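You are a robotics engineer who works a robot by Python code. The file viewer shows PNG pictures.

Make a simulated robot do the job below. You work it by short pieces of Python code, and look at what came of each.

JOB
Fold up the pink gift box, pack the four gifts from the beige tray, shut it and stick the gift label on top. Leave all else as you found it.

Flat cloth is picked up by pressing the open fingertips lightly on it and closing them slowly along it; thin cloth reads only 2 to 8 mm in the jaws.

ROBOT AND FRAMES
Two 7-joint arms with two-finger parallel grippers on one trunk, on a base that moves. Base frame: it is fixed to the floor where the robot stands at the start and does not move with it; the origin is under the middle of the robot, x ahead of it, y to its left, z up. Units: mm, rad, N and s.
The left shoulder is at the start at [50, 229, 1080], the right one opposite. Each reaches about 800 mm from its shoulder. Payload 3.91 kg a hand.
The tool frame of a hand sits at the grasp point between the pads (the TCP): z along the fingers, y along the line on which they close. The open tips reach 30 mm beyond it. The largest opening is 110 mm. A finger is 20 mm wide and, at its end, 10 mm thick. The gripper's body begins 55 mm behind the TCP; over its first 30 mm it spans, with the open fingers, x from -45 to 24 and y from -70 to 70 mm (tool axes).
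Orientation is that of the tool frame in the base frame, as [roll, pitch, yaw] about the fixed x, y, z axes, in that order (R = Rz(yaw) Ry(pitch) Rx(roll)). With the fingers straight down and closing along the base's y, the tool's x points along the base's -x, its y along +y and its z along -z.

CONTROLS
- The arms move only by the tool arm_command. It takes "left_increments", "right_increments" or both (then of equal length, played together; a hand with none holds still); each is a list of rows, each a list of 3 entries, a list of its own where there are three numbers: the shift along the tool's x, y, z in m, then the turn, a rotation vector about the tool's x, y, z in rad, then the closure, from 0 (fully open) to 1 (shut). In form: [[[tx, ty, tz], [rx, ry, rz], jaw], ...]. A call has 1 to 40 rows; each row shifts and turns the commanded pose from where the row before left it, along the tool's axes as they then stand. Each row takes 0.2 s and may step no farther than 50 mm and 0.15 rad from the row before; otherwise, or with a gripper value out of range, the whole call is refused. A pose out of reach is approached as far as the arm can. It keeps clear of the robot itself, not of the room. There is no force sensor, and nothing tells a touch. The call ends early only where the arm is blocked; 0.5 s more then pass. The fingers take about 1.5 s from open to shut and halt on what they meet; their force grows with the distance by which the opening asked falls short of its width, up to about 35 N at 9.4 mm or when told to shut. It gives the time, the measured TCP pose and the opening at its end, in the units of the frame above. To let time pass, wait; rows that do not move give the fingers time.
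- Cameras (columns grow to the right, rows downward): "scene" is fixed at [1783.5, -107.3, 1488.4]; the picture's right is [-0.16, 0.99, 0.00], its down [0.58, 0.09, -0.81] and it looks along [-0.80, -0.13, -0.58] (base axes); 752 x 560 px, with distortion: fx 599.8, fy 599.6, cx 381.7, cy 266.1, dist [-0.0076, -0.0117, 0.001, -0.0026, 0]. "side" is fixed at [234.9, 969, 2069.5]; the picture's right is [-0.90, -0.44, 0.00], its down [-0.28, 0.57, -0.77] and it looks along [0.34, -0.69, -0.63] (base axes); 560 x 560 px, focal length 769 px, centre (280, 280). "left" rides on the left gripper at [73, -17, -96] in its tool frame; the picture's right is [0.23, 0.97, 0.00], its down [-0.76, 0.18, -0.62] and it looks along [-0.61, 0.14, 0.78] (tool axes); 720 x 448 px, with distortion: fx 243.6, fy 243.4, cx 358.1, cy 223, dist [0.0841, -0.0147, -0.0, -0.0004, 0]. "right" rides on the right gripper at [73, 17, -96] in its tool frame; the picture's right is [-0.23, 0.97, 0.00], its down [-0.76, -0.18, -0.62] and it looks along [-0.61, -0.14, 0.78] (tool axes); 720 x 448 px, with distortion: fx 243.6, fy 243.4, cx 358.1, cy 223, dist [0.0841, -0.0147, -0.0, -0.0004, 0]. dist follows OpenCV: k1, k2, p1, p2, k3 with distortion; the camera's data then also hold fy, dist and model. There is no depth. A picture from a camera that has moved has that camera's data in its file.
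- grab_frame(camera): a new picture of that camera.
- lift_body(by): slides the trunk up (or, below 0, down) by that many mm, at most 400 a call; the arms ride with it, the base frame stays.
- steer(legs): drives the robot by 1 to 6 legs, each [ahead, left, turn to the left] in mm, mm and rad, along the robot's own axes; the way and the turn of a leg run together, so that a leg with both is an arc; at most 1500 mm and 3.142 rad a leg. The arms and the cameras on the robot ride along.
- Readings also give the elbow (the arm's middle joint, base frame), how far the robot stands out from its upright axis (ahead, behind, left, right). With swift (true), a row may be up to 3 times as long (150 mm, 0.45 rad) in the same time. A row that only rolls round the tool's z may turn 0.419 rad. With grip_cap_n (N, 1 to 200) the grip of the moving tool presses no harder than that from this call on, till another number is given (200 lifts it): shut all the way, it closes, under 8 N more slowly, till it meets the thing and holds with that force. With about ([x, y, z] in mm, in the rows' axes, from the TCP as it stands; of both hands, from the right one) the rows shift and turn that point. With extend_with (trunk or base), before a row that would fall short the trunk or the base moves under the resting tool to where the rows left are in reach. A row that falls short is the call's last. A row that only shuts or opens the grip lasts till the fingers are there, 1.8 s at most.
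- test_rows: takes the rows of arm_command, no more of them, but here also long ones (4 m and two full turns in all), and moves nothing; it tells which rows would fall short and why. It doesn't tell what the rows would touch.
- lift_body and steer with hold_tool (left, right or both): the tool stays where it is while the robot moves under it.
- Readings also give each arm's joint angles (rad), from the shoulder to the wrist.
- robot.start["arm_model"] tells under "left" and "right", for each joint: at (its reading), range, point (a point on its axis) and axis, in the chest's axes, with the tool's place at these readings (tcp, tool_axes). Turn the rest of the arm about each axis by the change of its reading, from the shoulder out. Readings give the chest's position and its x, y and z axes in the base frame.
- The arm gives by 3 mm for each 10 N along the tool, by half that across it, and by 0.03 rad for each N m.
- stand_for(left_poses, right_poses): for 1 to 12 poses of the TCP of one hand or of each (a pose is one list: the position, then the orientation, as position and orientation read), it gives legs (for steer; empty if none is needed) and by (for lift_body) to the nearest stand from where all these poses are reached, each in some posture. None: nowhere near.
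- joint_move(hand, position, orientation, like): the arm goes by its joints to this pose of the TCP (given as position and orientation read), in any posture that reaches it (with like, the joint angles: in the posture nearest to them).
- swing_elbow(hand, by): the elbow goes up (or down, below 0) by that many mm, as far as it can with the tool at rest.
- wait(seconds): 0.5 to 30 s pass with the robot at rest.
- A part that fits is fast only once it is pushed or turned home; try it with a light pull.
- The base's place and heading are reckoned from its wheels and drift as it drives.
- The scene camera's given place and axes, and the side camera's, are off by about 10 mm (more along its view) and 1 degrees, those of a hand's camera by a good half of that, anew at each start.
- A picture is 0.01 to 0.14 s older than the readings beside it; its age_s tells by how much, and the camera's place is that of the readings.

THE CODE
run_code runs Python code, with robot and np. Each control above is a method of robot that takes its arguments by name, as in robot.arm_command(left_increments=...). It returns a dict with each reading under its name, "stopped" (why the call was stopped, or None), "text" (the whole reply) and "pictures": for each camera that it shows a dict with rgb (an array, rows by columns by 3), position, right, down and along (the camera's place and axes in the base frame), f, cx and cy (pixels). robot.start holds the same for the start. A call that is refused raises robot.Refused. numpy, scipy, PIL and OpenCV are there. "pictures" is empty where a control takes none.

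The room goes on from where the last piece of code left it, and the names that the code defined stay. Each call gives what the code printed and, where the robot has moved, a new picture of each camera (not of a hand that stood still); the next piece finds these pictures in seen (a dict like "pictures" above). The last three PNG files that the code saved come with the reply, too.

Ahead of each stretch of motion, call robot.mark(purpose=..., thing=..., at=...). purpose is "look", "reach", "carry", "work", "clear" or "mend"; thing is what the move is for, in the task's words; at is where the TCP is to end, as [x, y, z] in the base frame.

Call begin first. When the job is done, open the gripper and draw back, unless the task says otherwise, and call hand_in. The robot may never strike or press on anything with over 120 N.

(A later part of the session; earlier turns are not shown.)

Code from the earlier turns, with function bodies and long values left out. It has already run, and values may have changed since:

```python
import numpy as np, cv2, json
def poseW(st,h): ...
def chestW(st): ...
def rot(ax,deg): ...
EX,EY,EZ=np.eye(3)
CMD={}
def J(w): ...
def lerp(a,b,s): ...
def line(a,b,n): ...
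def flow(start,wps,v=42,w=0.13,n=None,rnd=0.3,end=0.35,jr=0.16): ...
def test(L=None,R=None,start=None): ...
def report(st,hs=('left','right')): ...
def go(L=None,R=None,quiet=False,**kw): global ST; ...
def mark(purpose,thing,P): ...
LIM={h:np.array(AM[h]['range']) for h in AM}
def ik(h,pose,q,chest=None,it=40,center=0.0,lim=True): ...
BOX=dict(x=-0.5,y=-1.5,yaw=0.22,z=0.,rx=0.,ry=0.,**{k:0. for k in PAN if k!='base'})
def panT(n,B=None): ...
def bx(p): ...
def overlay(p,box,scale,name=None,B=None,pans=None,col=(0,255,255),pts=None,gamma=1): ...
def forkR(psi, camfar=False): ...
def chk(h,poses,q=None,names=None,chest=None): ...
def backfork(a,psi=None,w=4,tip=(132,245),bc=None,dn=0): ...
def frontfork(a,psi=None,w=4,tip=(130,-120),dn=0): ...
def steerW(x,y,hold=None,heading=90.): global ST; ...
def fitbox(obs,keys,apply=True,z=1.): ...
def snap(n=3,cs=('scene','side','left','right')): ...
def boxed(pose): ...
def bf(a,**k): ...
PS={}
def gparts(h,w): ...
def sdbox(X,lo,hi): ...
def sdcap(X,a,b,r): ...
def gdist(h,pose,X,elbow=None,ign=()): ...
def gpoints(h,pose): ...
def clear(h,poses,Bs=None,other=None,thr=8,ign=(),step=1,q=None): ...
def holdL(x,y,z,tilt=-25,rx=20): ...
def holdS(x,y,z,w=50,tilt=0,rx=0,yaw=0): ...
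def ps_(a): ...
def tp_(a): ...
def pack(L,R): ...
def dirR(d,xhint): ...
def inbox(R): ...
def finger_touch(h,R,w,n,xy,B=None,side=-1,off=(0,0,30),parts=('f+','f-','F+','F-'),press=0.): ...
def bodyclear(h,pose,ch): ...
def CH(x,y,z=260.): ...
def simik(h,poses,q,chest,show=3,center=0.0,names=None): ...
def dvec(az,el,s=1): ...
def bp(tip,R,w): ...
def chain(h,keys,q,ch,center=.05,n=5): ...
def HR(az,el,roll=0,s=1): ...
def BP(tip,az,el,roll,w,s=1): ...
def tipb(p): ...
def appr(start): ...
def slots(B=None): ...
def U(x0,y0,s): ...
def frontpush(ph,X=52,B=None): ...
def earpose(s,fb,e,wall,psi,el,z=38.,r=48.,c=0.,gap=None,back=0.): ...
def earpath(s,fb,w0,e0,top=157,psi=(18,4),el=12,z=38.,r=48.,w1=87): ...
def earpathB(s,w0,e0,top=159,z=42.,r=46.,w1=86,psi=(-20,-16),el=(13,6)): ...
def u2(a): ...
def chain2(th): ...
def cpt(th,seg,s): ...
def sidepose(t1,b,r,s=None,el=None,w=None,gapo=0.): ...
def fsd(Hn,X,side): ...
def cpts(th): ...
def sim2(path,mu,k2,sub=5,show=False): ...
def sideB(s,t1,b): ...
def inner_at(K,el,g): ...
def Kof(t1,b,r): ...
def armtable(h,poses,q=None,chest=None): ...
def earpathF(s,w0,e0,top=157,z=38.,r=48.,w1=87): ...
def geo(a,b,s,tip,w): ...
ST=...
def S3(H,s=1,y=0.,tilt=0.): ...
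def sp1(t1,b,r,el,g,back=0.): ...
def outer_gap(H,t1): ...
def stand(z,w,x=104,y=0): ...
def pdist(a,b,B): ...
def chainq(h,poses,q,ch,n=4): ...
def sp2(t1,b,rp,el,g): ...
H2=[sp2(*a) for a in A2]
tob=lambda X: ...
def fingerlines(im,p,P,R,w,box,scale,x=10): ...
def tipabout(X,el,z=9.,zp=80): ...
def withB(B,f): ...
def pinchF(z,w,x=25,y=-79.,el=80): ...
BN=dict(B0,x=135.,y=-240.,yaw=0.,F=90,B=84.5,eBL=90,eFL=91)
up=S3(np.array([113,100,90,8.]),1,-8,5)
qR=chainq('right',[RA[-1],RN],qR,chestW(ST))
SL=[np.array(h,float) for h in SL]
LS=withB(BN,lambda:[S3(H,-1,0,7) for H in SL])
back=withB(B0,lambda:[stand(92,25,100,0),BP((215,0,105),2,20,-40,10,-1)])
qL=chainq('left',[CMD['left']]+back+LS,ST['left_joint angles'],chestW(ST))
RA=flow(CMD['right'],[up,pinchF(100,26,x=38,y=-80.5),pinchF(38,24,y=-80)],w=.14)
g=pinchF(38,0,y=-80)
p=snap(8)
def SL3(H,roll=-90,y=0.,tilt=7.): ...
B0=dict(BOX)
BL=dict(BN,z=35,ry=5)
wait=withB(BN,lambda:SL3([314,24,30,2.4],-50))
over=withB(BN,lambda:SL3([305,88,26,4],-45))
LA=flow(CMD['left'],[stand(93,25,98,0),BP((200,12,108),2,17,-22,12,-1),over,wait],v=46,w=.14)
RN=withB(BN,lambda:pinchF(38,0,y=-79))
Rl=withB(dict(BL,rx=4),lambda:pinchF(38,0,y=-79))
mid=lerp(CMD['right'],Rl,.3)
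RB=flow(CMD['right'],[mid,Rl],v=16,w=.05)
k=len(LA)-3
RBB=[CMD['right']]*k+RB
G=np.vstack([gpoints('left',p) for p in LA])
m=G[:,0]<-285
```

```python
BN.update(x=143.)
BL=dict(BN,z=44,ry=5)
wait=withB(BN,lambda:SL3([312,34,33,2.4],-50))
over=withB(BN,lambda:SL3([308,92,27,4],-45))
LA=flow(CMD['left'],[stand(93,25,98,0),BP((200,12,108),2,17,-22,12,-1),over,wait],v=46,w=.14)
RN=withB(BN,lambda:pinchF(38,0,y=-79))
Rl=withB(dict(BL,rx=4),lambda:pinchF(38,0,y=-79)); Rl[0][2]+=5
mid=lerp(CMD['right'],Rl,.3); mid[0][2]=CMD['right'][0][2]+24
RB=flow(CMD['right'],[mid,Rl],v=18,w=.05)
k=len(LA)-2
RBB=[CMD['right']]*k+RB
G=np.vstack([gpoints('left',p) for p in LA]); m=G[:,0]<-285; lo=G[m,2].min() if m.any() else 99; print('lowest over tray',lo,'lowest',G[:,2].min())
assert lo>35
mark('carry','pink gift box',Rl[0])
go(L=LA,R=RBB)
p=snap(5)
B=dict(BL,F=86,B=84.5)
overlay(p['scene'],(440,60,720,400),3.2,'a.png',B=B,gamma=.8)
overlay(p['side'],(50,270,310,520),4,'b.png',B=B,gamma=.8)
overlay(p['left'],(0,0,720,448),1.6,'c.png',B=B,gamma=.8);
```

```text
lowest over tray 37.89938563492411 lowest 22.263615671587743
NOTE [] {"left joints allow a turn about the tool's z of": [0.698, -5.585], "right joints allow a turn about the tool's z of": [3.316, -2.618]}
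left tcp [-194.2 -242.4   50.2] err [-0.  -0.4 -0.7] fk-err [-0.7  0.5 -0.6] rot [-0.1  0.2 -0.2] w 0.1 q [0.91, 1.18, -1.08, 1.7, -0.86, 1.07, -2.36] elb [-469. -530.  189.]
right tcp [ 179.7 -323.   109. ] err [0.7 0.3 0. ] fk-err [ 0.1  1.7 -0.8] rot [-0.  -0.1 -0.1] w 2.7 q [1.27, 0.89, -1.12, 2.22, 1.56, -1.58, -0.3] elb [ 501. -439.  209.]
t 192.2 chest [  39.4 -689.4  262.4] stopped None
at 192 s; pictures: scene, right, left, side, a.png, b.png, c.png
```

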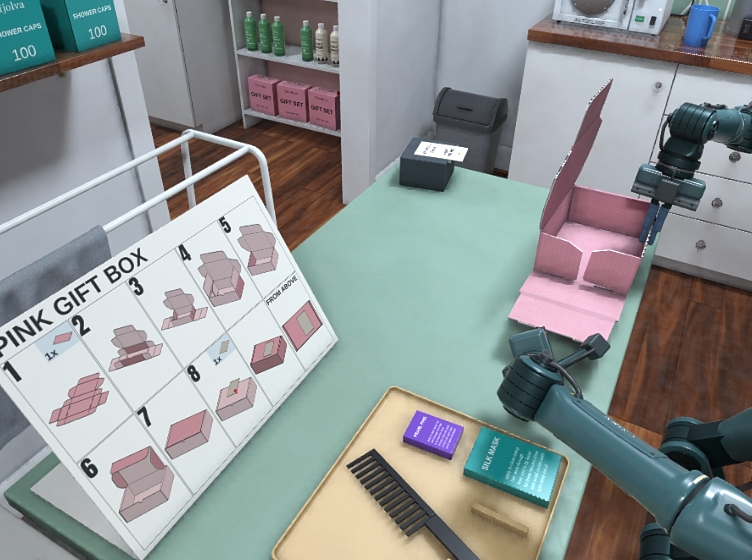

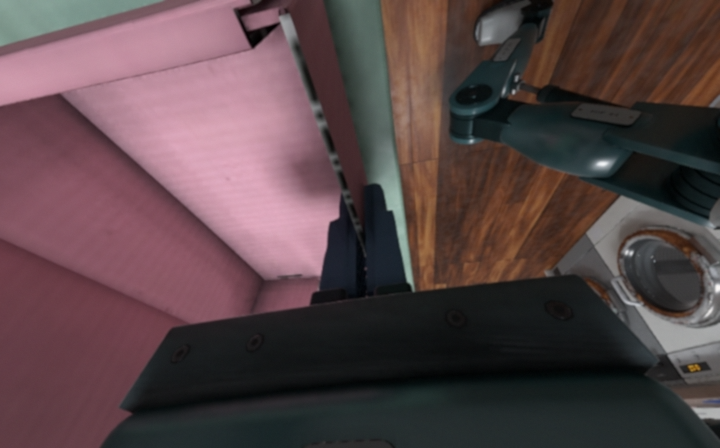

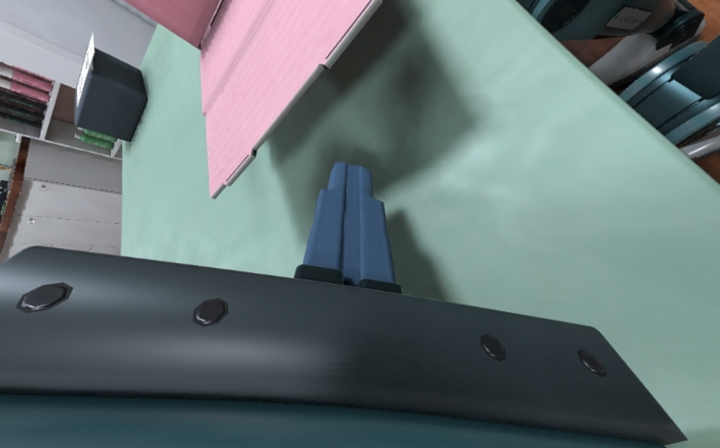

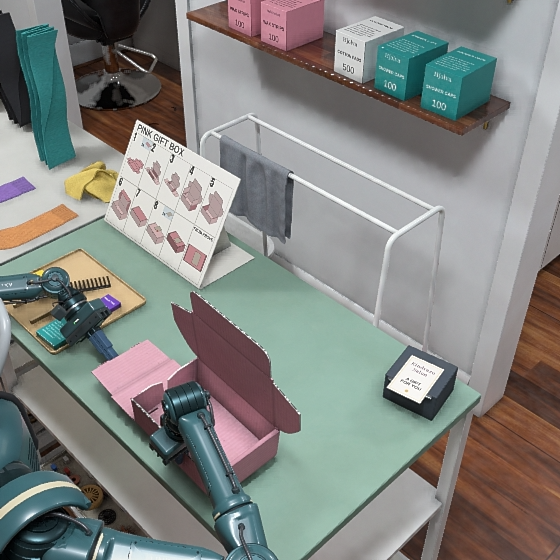

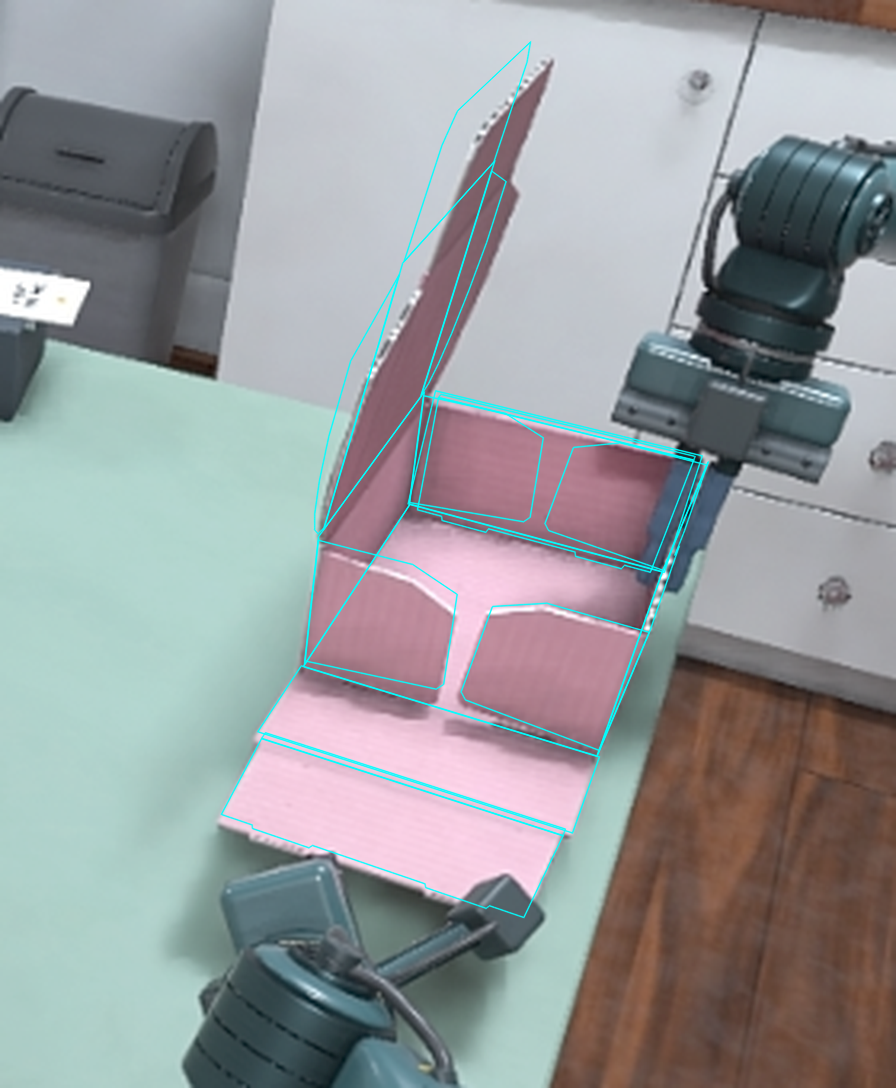

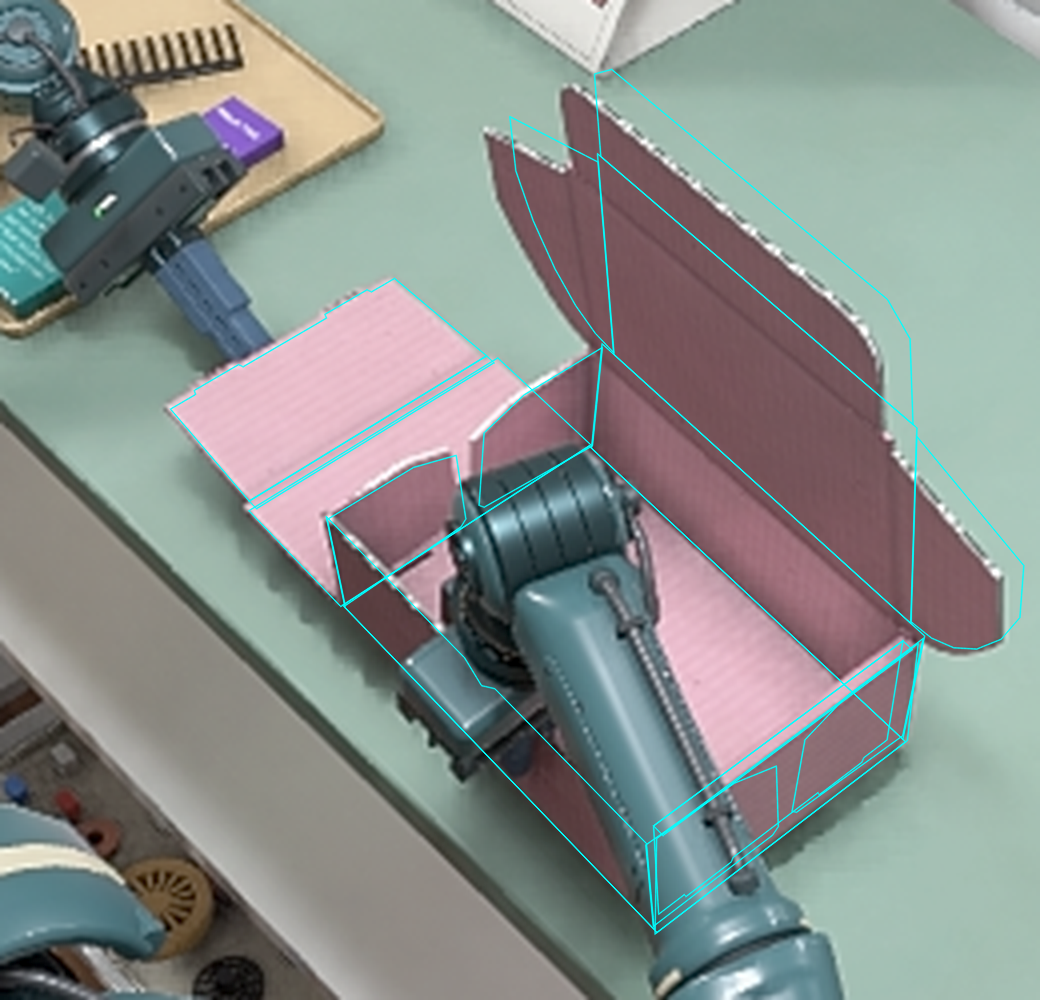

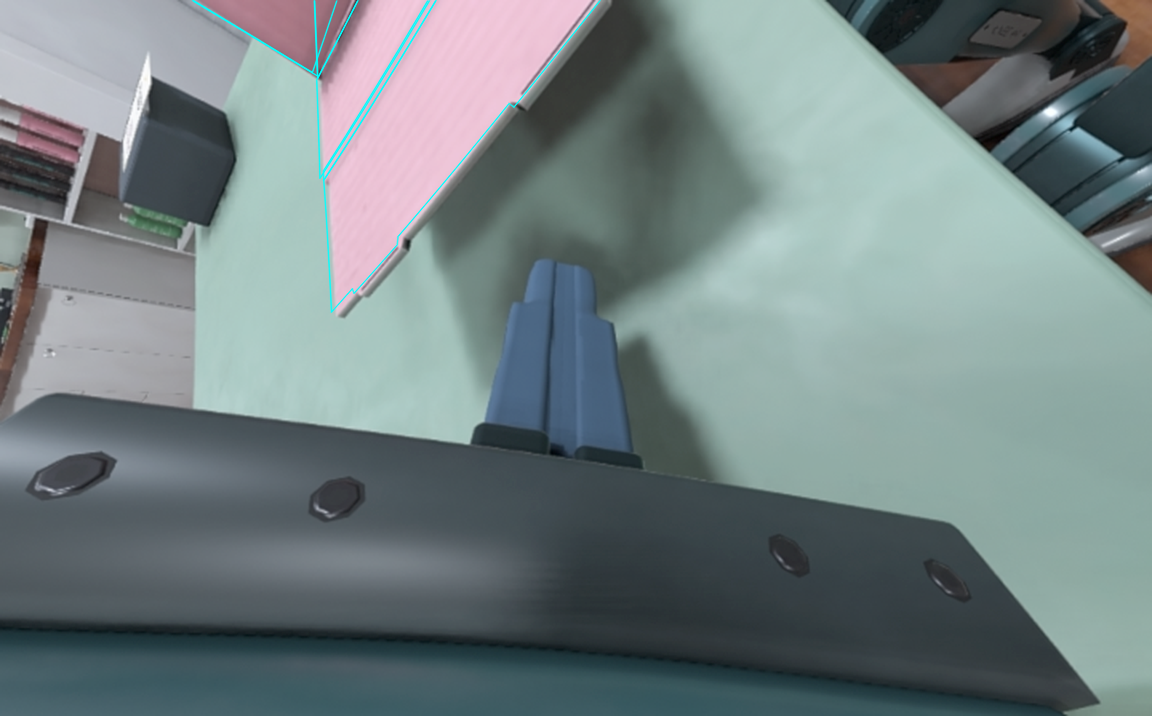

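```python
us=U(440,60,3.2); ud=U(50,270,4)
BOX.update(BL); BOX.update(F=85,B=88,eBL=86,eFL=89)
obs=[(p['scene'],'iL',(-283.9,72.6),us(220,825)),(p['side'],'iL',(-283.9,72.6),ud(392,280)),(p['side'],'iL',(-283.9,-72.6),ud(166,408)),
(p['side'],'F',(-120,-156.6),ud(327,518)),(p['side'],'dL',(-180.5,279.9),ud(487,132)),(p['side'],'dR',(180.5,279.9),ud(1001,578)),(p['side'],'dL',(-110.5,303),ud(568,170)),
(p['scene'],'B',(-120,157),us(320,550)),(p['side'],'B',(-120,157),ud(592,351)),(p['scene'],'base',(-122,79),us(302,668)),(p['scene'],'base',(-122,-79),us(596,757)),(p['scene'],'F',(-120,-156.6),us(647,635)),
(p['side'],'oR',(201.4,80.2),ud(922,642)),(p['side'],'base',(122,79),ud(906,742)),(p['side'],'base',(122,-79),ud(652,935)),(p['scene'],'dL',(-180.5,279.9),us(372,374)),
(p['scene'],'eBL',(-194.5,138.9),us(455,613)),(p['side'],'eBL',(-194.5,138.9),ud(472,440)),(p['scene'],'eFL',(-194.5,-138.9),us(492,612)),(p['side'],'eFL',(-194.5,-138.9),ud(450,452))]
fitbox(obs,['x','y','z','yaw','rx','ry','F','B','lid','eBL','eFL','oL'],z=0)
print(LIM['right'])
def holdB(x,y,z,el,tau,w=0): return bp((x,y,z),rot(EX,-tau)@HR(0,el,-180,1),w)
for el,tau in [(75,10),(70,10),(70,14),(65,14)]:
    H=withB(BN,lambda:holdB(15,0,-5,el,tau)); print(el,tau); chainq('right',[CMD['right'],H],ST['right_joint angles'],chestW(ST),n=6)
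```

```text
{'x': 141.5, 'y': -239.6, 'z': 42.0, 'yaw': 0.3, 'rx': -0.8, 'ry': 4.7, 'F': 85.1, 'B': 88.2, 'lid': 9.9, 'eBL': 86.9, 'eFL': 89.1, 'oL': 0.2} res [-0.1, -0.7, -0.1, 0.4, 0.6, 0.6, -0.8, -0.4, 0.0, -0.3, 0.1, 0.2, 1.1, 1.9, 1.0, -1.4, 0.2, -0.4, -0.4, 1.6, -0.2, 0.8, 0.6, -0.5, -1.2, -0.1, -0.6, -0.1, 1.1, -1.3, -0.1, 1.0, 0.7, -0.1, -0.1, -0.4, -0.6, -0.0, 0.1, 0.0]
[[-1.2  3. ]
 [-0.4  2.6]
 [-2.6  2.6]
 [ 0.   2.5]
 [-2.9  2.9]
 [-2.   2. ]
 [-3.   3. ]]
75 10
   [1.19, 0.66, -1.23, 1.65, 1.58, -1.58, -0.6] e 0 m 0.43 [ 442. -397.  174.] body 282
70 10
   [1.16, 0.7, -1.2, 1.66, 1.62, -1.52, -0.64] e 0 m 0.49 [ 453. -407.  169.] body 285
70 14
   [1.17, 0.67, -1.2, 1.59, 1.66, -1.57, -0.65] e 0 m 0.44 [ 445. -401.  169.] body 290
65 14
   [1.13, 0.7, -1.17, 1.6, 1.71, -1.51, -0.69] e 0 m 0.5 [ 455. -411.  163.] body 292
at 192 s; pictures: none, as the robot has not moved
```

```python
BN.update(x=141.5,y=-239.8,yaw=0.3,F=90,B=88.2,lid=9.9,eBL=86.9,eFL=89.1)
def lidpush(h,pose,B,el=None):
    for lid in np.arange(12,-40,-.5):
        Bq=dict(B,lid=lid); X=np.vstack([PS[n]@panT(n,Bq)[0].T+panT(n,Bq)[1] for n in('lid','tuck','dR','dL')]); d,k=gdist(h,pose,X,el)
        if d>1.1: break
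    R,t=panT('B',B); R2,t2=panT('sR',B)
    return lid,k,'wall',round(gdist(h,pose,PS['B']@R.T+t)[0],1),'strip',round(gdist(h,pose,PS['sR']@R2.T+t2)[0],1)
for y0,tau in [(5,10),(0,14),(-5,16),(-8,18),(3,12)]:
    H=withB(BN,lambda:holdB(12,y0,6,74,tau)); q,e,el=ik('right',H,[1.17,.67,-1.2,1.59,1.66,-1.57,-.65]); print(y0,tau,lidpush('right',H,BN,el),q.round(2),round(e))
```

```text
5 10 (np.float64(-4.0), 'wrist', 'wall', np.float64(2.8), 'strip', np.float64(17.4)) [ 1.2  0.6 -1.2  1.6  1.6 -1.6 -0.6] 0
0 14 (np.float64(-10.0), 'rail', 'wall', np.float64(1.6), 'strip', np.float64(16.1)) [ 1.2  0.6 -1.2  1.6  1.6 -1.6 -0.6] 0
-5 16 (np.float64(-9.5), 'wrist', 'wall', np.float64(3.3), 'strip', np.float64(15.4)) [ 1.2  0.6 -1.2  1.6  1.7 -1.6 -0.6] 0
-8 18 (np.float64(-11.5), 'wrist', 'wall', np.float64(2.8), 'strip', np.float64(14.5)) [ 1.2  0.6 -1.2  1.6  1.7 -1.7 -0.6] 0
3 12 (np.float64(-8.5), 'rail', 'wall', np.float64(1.8), 'strip', np.float64(16.8)) [ 1.2  0.6 -1.2  1.6  1.6 -1.6 -0.6] 0
at 192 s; pictures: none, as the robot has not moved
```

```python
under=withB(BN,lambda:SL3([268,27,29,2.4],-52))
print('lowest',gpoints('left',under)[:,2].min())
BT=dict(BN,x=143,y=-240,yaw=0,ry=3.5,z=7.0)
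Rd=withB(BT,lambda:pinchF(38,0,y=-79))
L1=flow(CMD['left'],[under],v=16)
R1=[CMD['right']]*1+flow(CMD['right'],[Rd],v=13,w=.04)
Ro=[Rd[0],Rd[1],J(24)]
R2=withB(BN,lambda:flow(Ro,[pinchF(108,22,y=-79,x=25),holdB(15,-10,92,76,-2,4),holdB(12,-5,22,74,0)],v=42)+[holdB(12,-5,z,74,t) for z,t in[(12,0),(3,0),(-3.5,1),(-3.5,6),(-3,11),(-2.5,15)]])
clear('right',R2,[dict(BN,ry=3,z=6)]*(len(R2)-6)+[BN]*6,other=[under],thr=6)
mark('carry','pink gift box',Rd[0]); go(L=L1,R=R1+[Ro],quiet=True)
mark('work','floor of the pink gift box, held down',R2[-1][0]); go(R=R2); report(ST,['left'])
BOX.update(BN); BOX.update(lid=-8,oL=16)
p=snap(5)
overlay(p['scene'],(440,60,720,400),3.2,'a.png',gamma=.8)
overlay(p['side'],(50,270,310,520),4,'b.png',gamma=.8)
overlay(p['right'],(0,0,720,448),1.6,'c.png',gamma=.8);
```

```text
lowest 12.533370437387603
right clearance: 8: base/f-:-1 table:1; 9: base/f+:-4 table:-5; 10: base/f+:-4 lid/wrist:-7 tuck/wrist:-5 table:-6; 11: base/f+:-3 lid/wrist:-25 tuck/wrist:-19 dR/wrist:-6 table:-7; 12: base/f-:-3 B/rail:2 lid/wrist:-39 tuck/wrist:-24 oR/cam:5 dR/wrist:-13 table:-7 | q [1.19, 0.62, -1.22, 1.59, 1.64, -1.63, -0.61] [ 434. -392.  172.]
NOTE [] {"left joints allow a turn about the tool's z of": [0.698, -6.109], "right joints allow a turn about the tool's z of": [3.316, -2.618]}
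NOTE [] {"right joints allow a turn about the tool's z of": [3.665, -2.269]}
right tcp [ 161.8 -237.3   32.9] err [ 0.  -0.   6.8] fk-err [-0.3  1.   7.6] rot [0.3 0.6 0.2] w 0.0 q [1.2, 0.63, -1.22, 1.58, 1.66, -1.63, -0.62] elb [ 436. -394.  174.]
t 197.6 chest [  39.  -691.   263.6] stopped None
left tcp [-152.2 -244.5   40.2] err [ 0.5 -1.3 -1.9] fk-err [-0.6 -1.2 -0.7] rot [ 0.1 -0.1  0.1] w 0.1 q [0.86, 1.11, -1.07, 1.73, -0.86, 0.97, -2.39] elb [-463. -519.  171.]
t 197.6 chest [  39.  -691.   263.6] stopped None
at 198 s; pictures: scene, right, left, side, a.png, b.png, c.png
```

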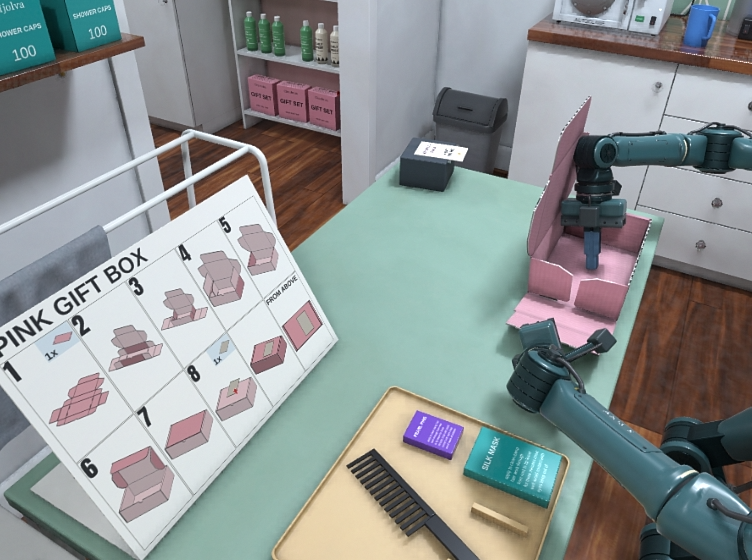

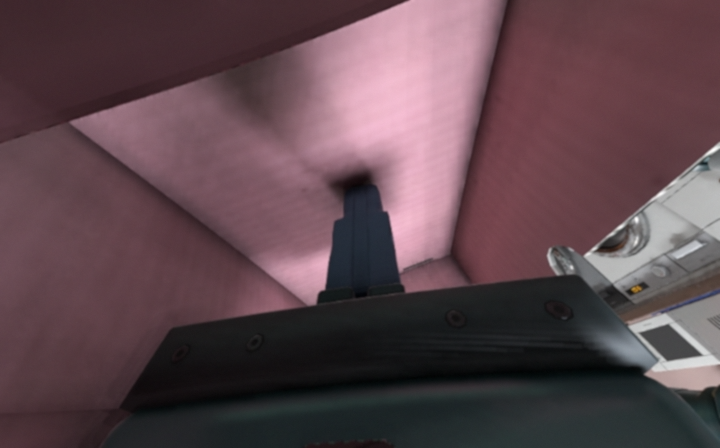

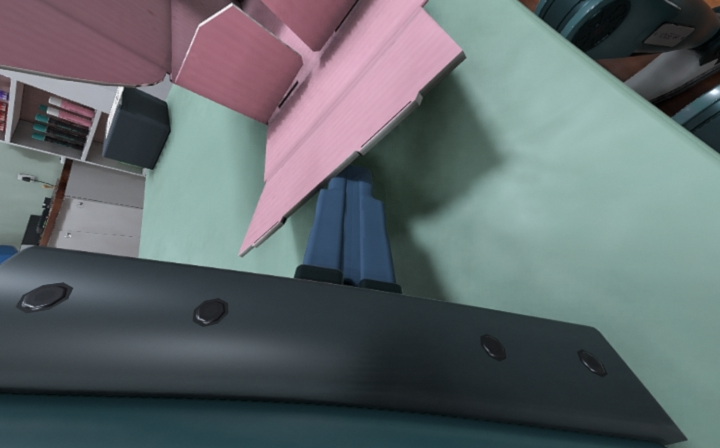

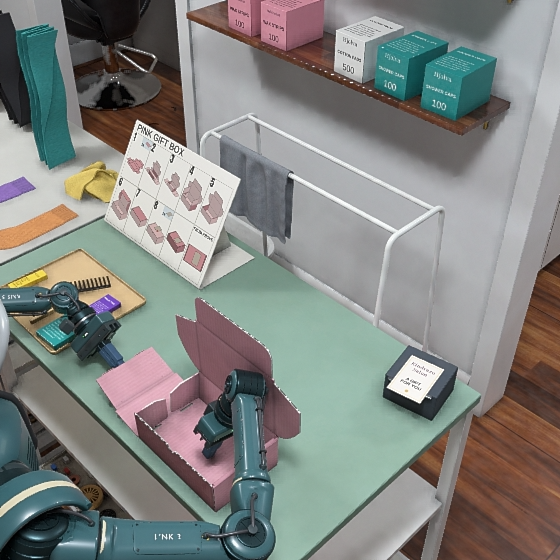

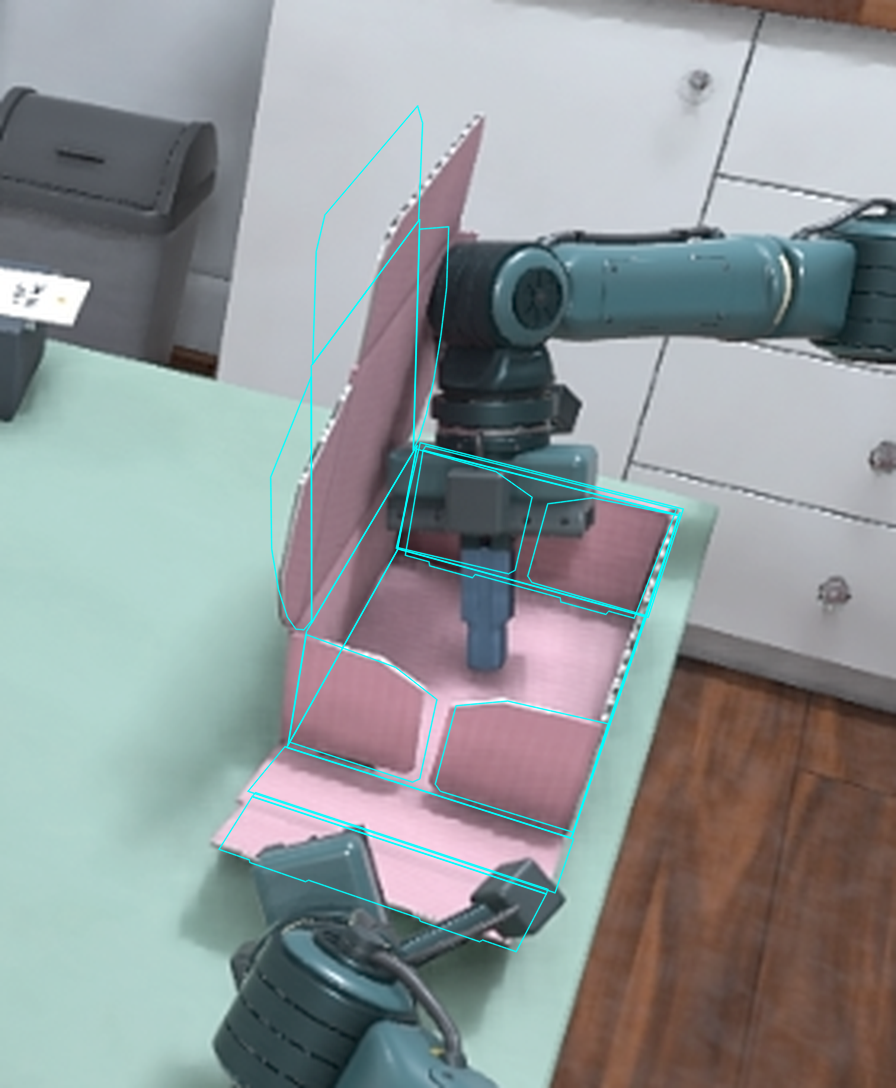

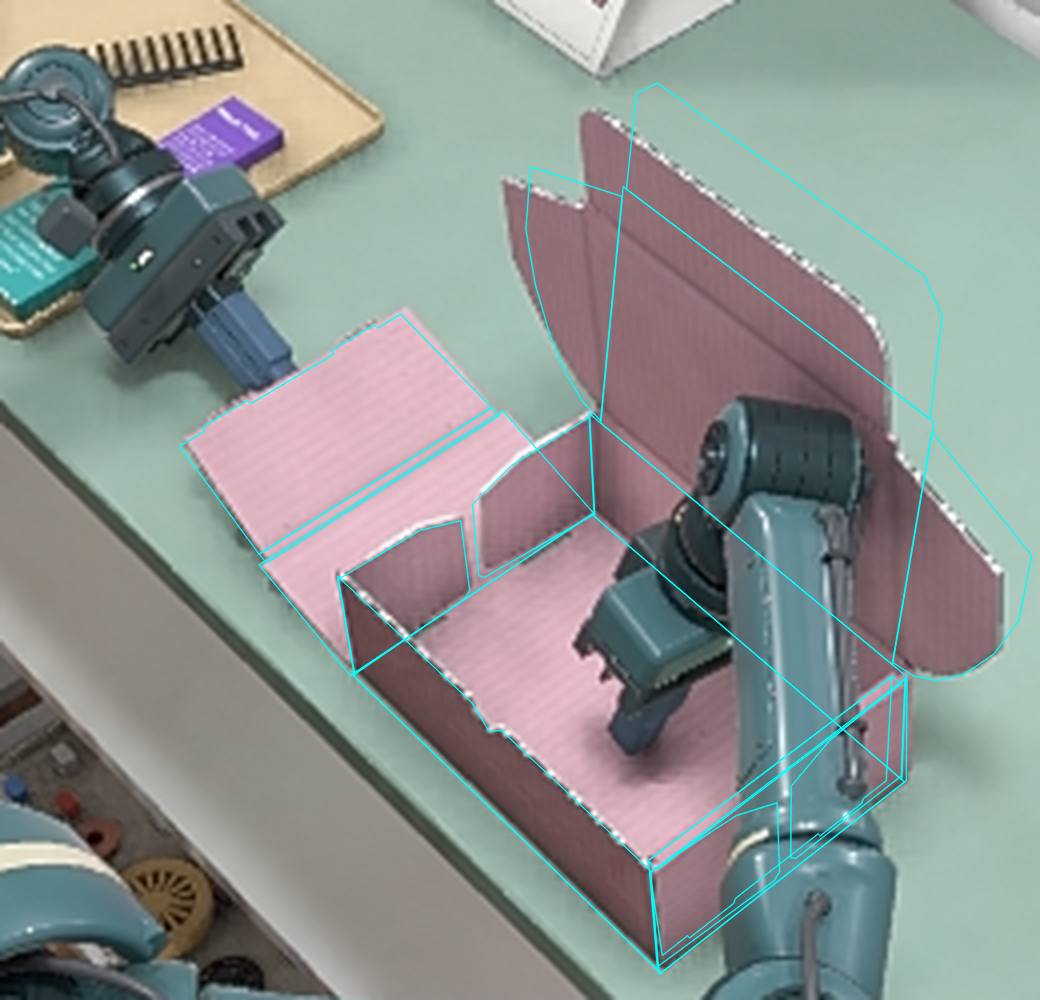

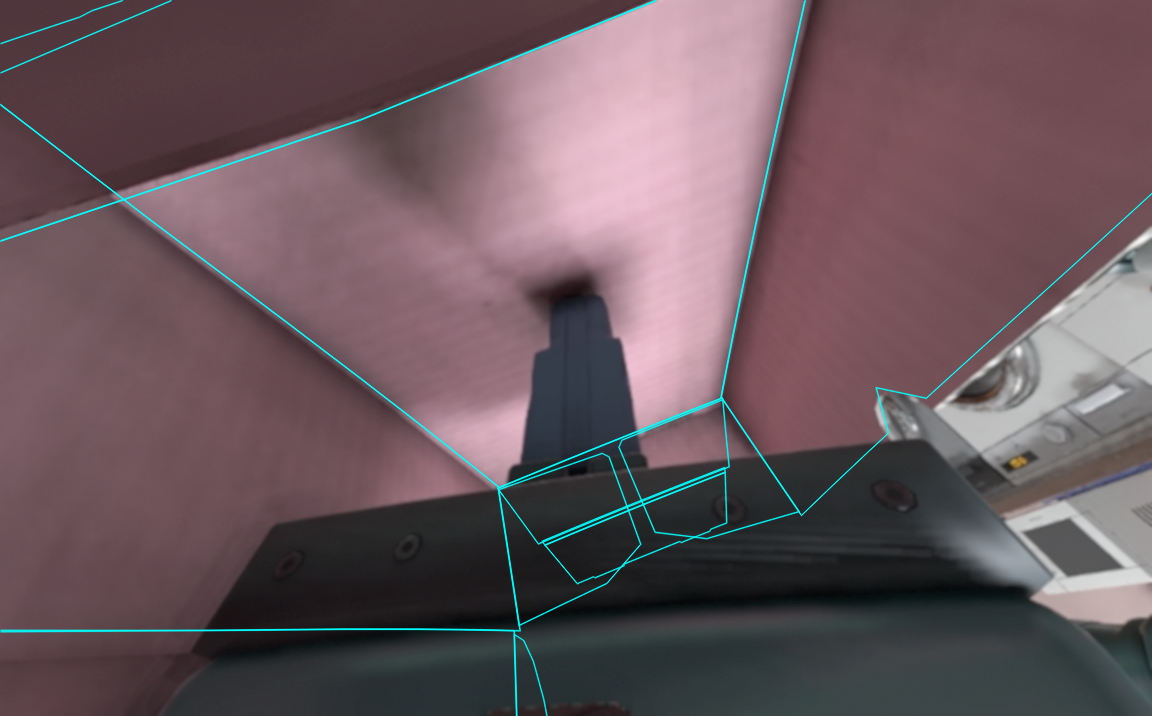

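```python
obs=[(p['scene'],'iL',(-283.9,72.6),us(211,843)),(p['side'],'iL',(-283.9,72.6),ud(407,308)),(p['side'],'iL',(-283.9,-72.6),ud(183,441)),
(p['side'],'F',(-120,-156.6),ud(338,576)),(p['side'],'dL',(-180.5,279.9),ud(505,181)),(p['side'],'dR',(180.5,279.9),ud(1002,571)),(p['side'],'dL',(-110.5,303),ud(583,207)),
(p['scene'],'B',(-120,157),us(291,631)),(p['side'],'B',(-120,157),ud(591,412)),(p['scene'],'base',(-122,79),us(281,746)),(p['scene'],'base',(-122,-79),us(567,833)),(p['scene'],'F',(-120,-156.6),us(604,722)),
(p['side'],'oR',(201.4,80.2),ud(912,677)),(p['side'],'base',(122,79),ud(909,779)),(p['side'],'base',(122,-79),ud(660,972)),(p['side'],'base',(-122,-79),ud(353,675)),(p['scene'],'dL',(-180.5,279.9),us(305,476)),
(p['scene'],'eBL',(-194.5,138.9),us(423,694)),(p['side'],'eBL',(-194.5,138.9),ud(475,499)),(p['scene'],'eFL',(-194.5,-138.9),us(454,704)),(p['side'],'eFL',(-194.5,-138.9),ud(460,517))]
fitbox(obs,['x','y','yaw','F','B','lid','eBL','eFL','oL'],z=0)
print([pdist('iL','dL',dict(BOX,**sideB(-1,t,b))) for t,b in[(50,8),(60,10),(65,12),(70,14),(75,16),(80,18),(85,20),(90,25),(90,45)]])
print([pdist('oL','dL',dict(BOX,**sideB(-1,t,b))) for t,b in[(70,14),(75,16),(80,18),(85,20),(90,25)]])
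ul=U(0,0,1)
print('left cam fit'); B1=dict(BOX)
overlay(p['left'],(100,0,520,280),2.8,'a.png',gamma=.8,pts=slots());
```

```text
{'x': 141.2, 'y': -237.6, 'yaw': 0.1, 'F': 88.9, 'B': 86.7, 'lid': 3.7, 'eBL': 86.0, 'eFL': 88.5, 'oL': 16.7} res [0.7, 0.1, -0.4, 0.3, 0.2, -0.2, 0.0, -0.5, -0.3, -0.5, 0.2, 0.8, 1.3, 1.5, 2.1, -0.7, 1.1, -0.9, 0.3, -0.2, -0.4, 1.2, 0.7, -0.3, -0.7, -0.4, -0.6, 0.1, 0.6, -0.6, 0.6, -1.1, -0.2, 2.1, 1.6, 0.3, 0.5, -0.9, -0.3, -0.2, 0.2, -0.3]
[np.float64(40.7), np.float64(16.8), np.float64(9.0), np.float64(7.9), np.float64(7.4), np.float64(7.3), np.float64(6.9), np.float64(7.0), np.float64(7.1)]
[np.float64(18.9), np.float64(13.8), np.float64(9.3), np.float64(5.8), np.float64(4.1)]
left cam fit
at 198 s; pictures: a.png
```

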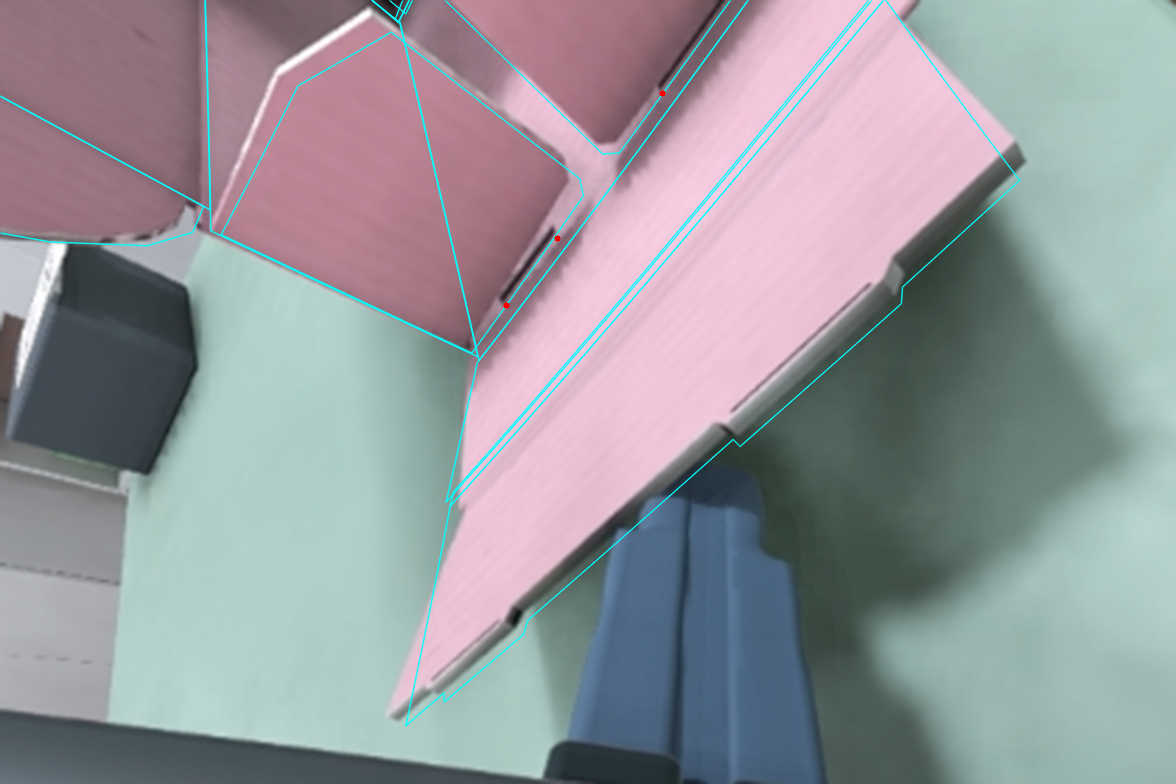

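```python
BOX['x']=142.0
st_=[(24,8,62,29,3,-62),(34,11,62,31,12,-74),(46,15,61,35,28,-86),(58,19,60,40,45,-90),(69,24,58,45,60,-90)]
LP=[SL3(sp1(*s[:5]),s[5]) for s in st_]+[SL3(np.array(h,float)) for h in H2[:4]]
for s in st_: print(sp1(*s[:5]).round(1))
Bs=[sideB(-1,s[0],s[1]) for s in st_]+[sideB(-1,*tb_) for tb_ in[(79,34),(84,38),(89,42),(90,52)]]
clear('left',LP,Bs,other=[CMD['right']],thr=6)
rows=flow(CMD['left'],LP,v=22,w=.13)
test(L=rows)
mark('work','left side wall of the pink gift box',LP[-1][0])
go(L=rows); report(ST,['right'])
BOX.update(sideB(-1,90,52))
p=snap(5)
overlay(p['scene'],(480,120,700,380),4,'a.png',gamma=.8)
overlay(p['side'],(90,280,310,520),4,'b.png',gamma=.8)
overlay(p['left'],(0,0,720,448),1.6,'c.png',gamma=.8);
```

```text
[257.2  57.5  29.    3. ]
[244.  78.  31.  12.]
[223.8  95.3  35.   28. ]
[200.6 106.2  40.   45. ]
[176.6 109.6  45.   60. ]
left clearance: 0: iL/f-:-3; 1: iL/f-:-1; 2: iL/f-:-1; 3: iL/f-:-0; 4: iL/f-:0; 5: iL/f-:-2; 6: iL/f-:2; 7: iL/f-:5; 8: iL/f-:5 | q [1.29, 0.7, -1.24, 1.89, -1.53, 1.12, -2.07] [-376. -400.  202.]
TEST 12 rows: every row is in reach
NOTE [] {"left joints allow a turn about the tool's z of": [0.873, -5.061]}
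left tcp [   1.  -241.2  114.4] err [-1.3 -0.6 -0.1] fk-err [-2.2 -1.1  0.4] rot [-0.1  0.2  0.1] w 57.3 q [1.32, 0.71, -1.26, 1.9, -1.51, 1.11, -2.07] elb [-377. -400.  206.]
t 200.6 chest [  38.4 -691.4  260.8] stopped None
right tcp [ 161.8 -237.3   32.9] err [ 0.  -0.   6.8] fk-err [-1.   0.2  7.4] rot [0.4 0.6 0.1] w 0.0 q [1.21, 0.63, -1.21, 1.59, 1.66, -1.63, -0.62] elb [ 436. -394.  174.]
t 200.6 chest [  38.4 -691.4  260.8] stopped None
at 201 s; pictures: scene, left, side, a.png, b.png, c.png
```

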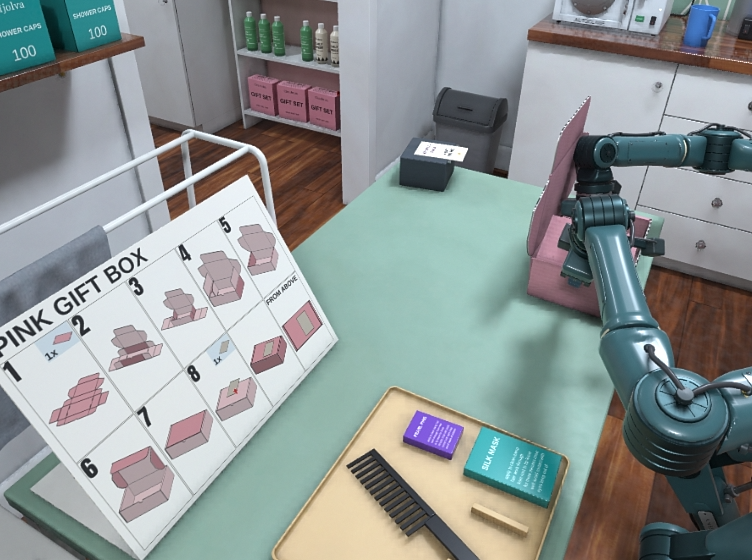

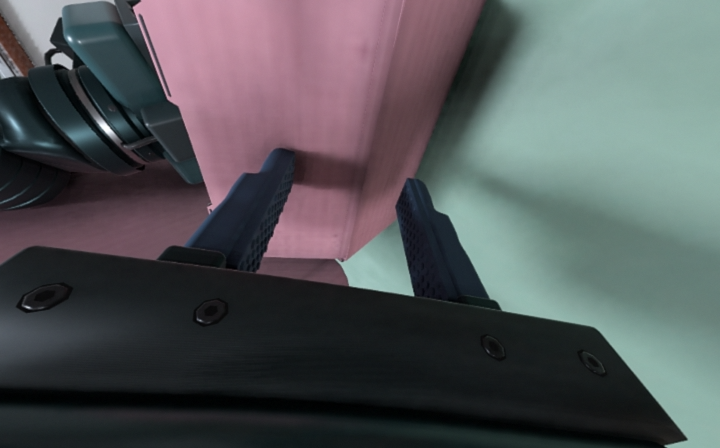

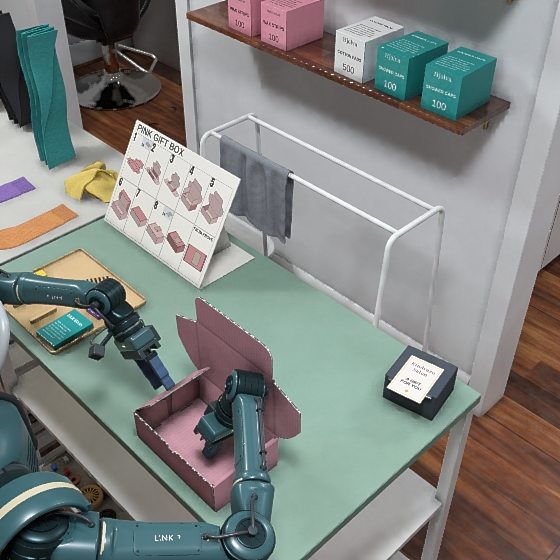

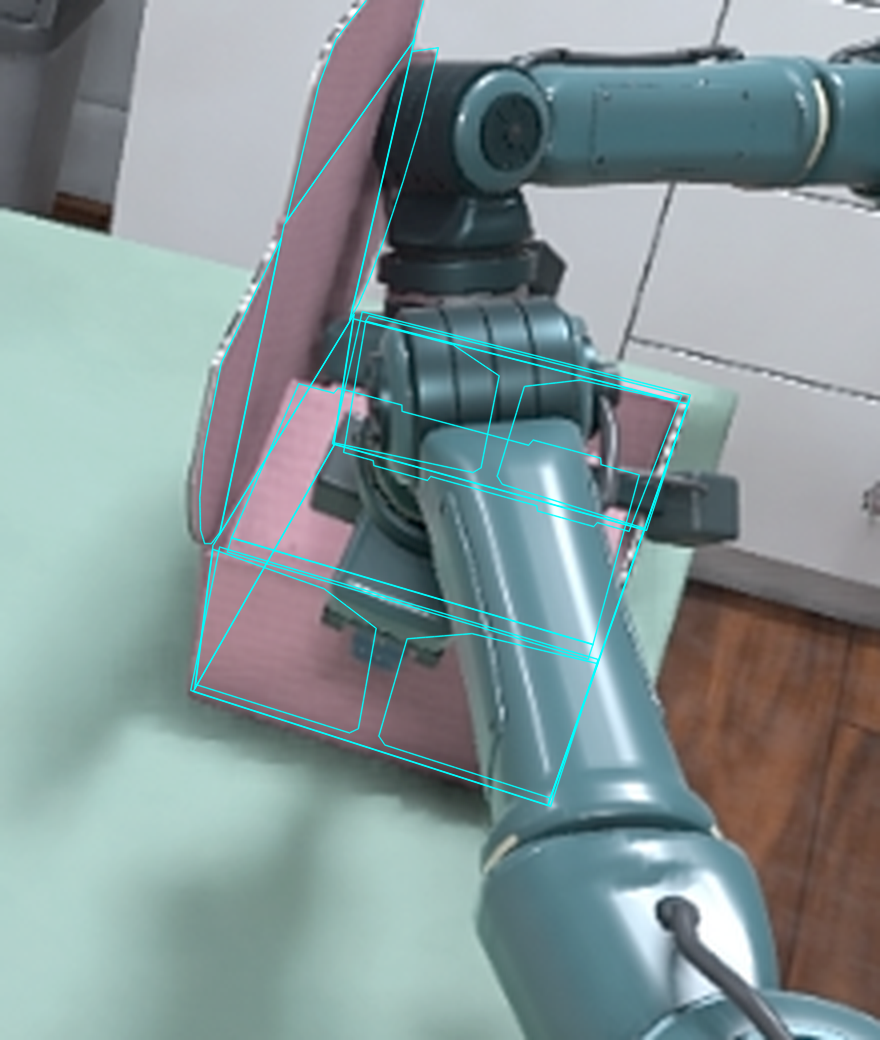

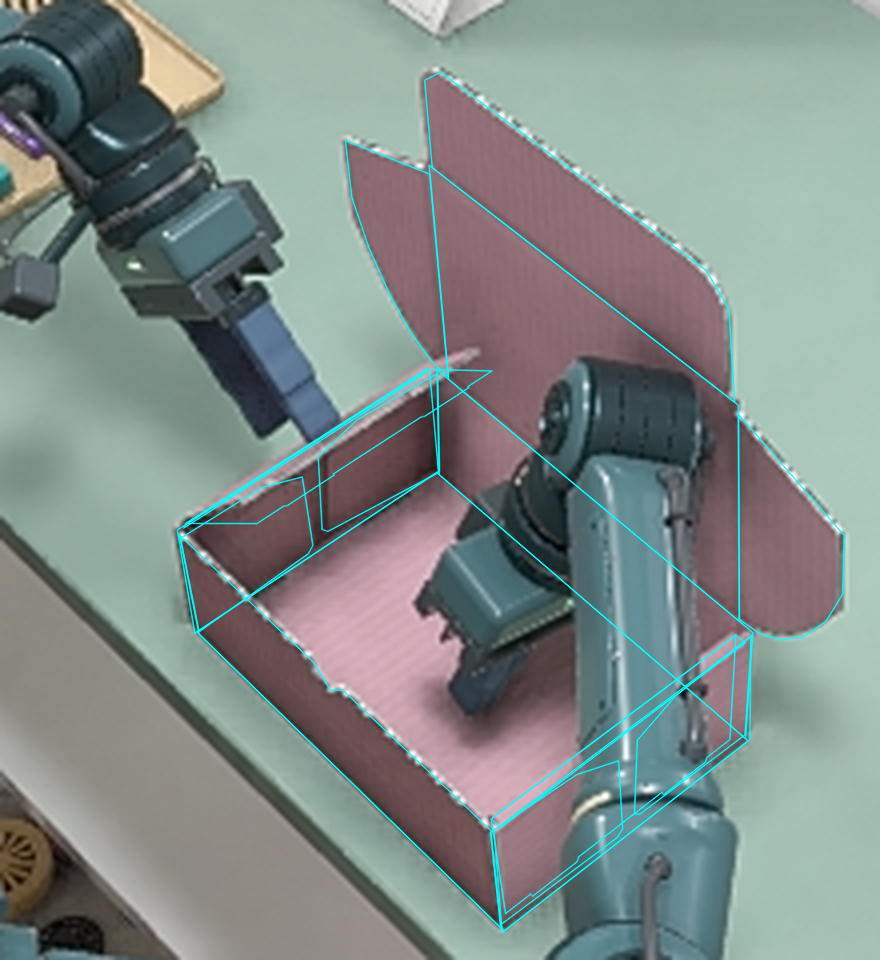

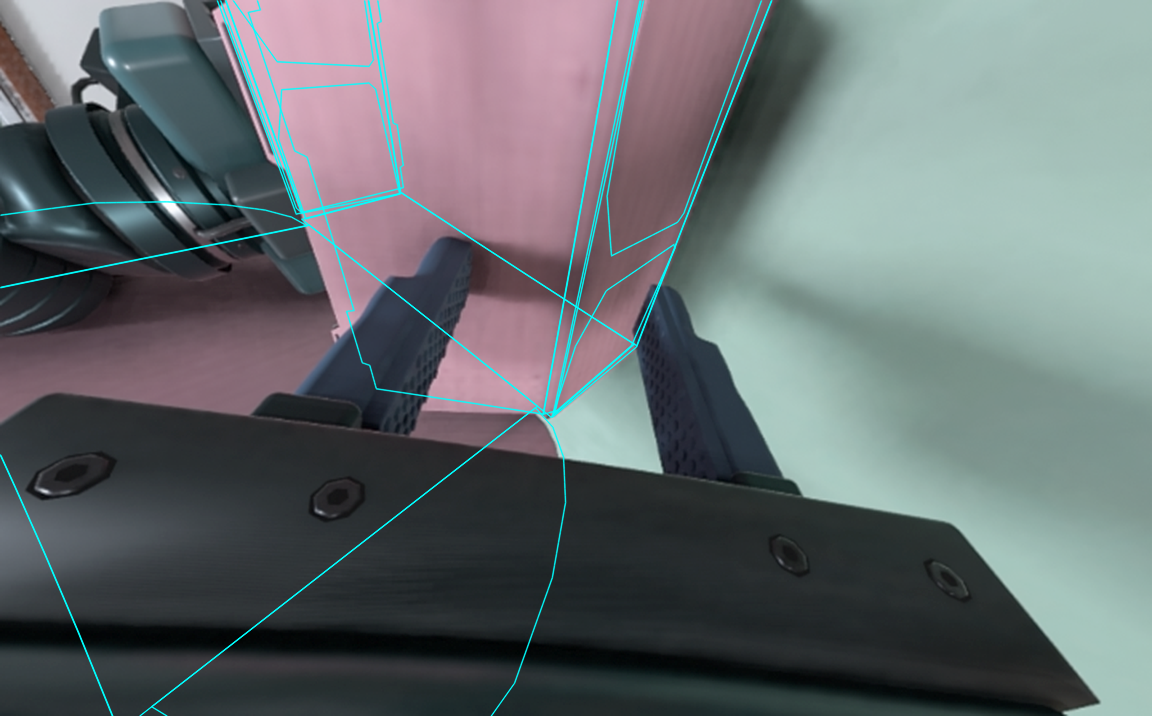

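```python
HL=[np.array(h,float) for h in H2[4:]]+[sp2(90,120,39,72,42.5),sp2(90,136,43,80,38.5),sp2(90,147,55,86,38.5),sp2(90,155,68,89,37.8)]
for H in HL: print(H.round(1),outer_gap(H,90))
LP=[SL3(H) for H in HL]
clear('left',LP,[sideB(-1,90,b) for b in(58,72,85,97,108,120,136,147,155)],other=[CMD['right']],thr=6)
rows=[]
prev=CMD['left']
for q_,n_ in zip(LP,[1,1,1,1,1,1,2,2,2]): rows+=line(prev,q_,n_); prev=q_
mark('work','left inner wall of the pink gift box',LP[-1][0])
go(L=rows); report(ST,['right']); print(tipb([*poseW(ST,'left'),0]))
BOX.update(sideB(-1,90,155))
p=snap(5)
overlay(p['scene'],(480,120,700,380),4,'a.png',gamma=.8,pans=[])
overlay(p['side'],(110,330,260,500),6,'b.png',gamma=.8,pans=['iL','oL','base'])
overlay(p['left'],(150,0,600,330),2.5,'c.png',gamma=.7,pans=['iL','oL','sL','F','base'],pts=slots());
```

```text
[111.8  86.5  53.   57. ] (np.float64(11.5), 69)
[105.4  80.1  55.   55. ] (np.float64(4.8), 64)
[102.7  73.7  58.   53.5] (np.float64(2.2), 60)
[101.8  67.5  62.   51. ] (np.float64(1.2), 56)
[101.6  61.7  67.   47.5] (np.float64(0.4), 52)
[102.3  56.1  72.   42.5] (np.float64(-0.6), 50)
[104.3  46.9  80.   38.5] (np.float64(0.1), 44)
[104.1  33.   86.   38.5] (np.float64(0.2), 32)
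[104.8  17.9  89.   37.8] (np.float64(0.6), 18)
left clearance: 0: iL/f-:-1; 1: oL/f+:5 iL/f-:-1 eFL/f+:5 eBL/f+:2; 2: oL/f+:2 iL/f-:-0 eFL/f+:3 eBL/f+:-0; 3: oL/f+:1 iL/f-:-0 eFL/f+:2 eBL/f+:-1; 4: oL/f+:1 iL/f-:-1 eFL/f+:1 eBL/f+:-2; 5: oL/f+:-1 iL/f-:-0 eFL/f+:0 eBL/f+:-2; 6: oL/f+:0 iL/f-:-1 eFL/f+:1 eBL/f+:-2; 7: oL/f+:0 sL/F+:3 iL/f-:-0 eFL/f+:1 eBL/f+:-2; 8: oL/f+:1 sL/F+:2 iL/f-:-0 eFL/f+:1 eBL/f+:-2 | q [1.51, 0.28, -1.58, 1.67, -1.75, 1.52, -1.75] [-258. -339.  243.]
NOTE [] {"left joints allow a turn about the tool's z of": [1.222, -4.887]}
left tcp [  34.5 -241.7   50.8] err [-2.1 -0.3  2.4] fk-err [-1.9 -1.2  2.3] rot [0.2 0.7 0.1] w 35.7 q [1.51, 0.28, -1.57, 1.68, -1.75, 1.53, -1.74] elb [-256. -339.  244.]
t 203.6 chest [  38.4 -691.6  260.8] stopped None
right tcp [ 161.8 -237.3   32.9] err [ 0.  -0.   6.8] fk-err [-0.9  0.2  7.7] rot [0.5 0.5 0. ] w 0.0 q [1.21, 0.63, -1.22, 1.59, 1.66, -1.63, -0.62] elb [ 436. -394.  174.]
t 203.6 chest [  38.4 -691.6  260.8] stopped None
[-107.3   -0.2   20.3]
at 204 s; pictures: scene, left, side, a.png, b.png, c.png
```

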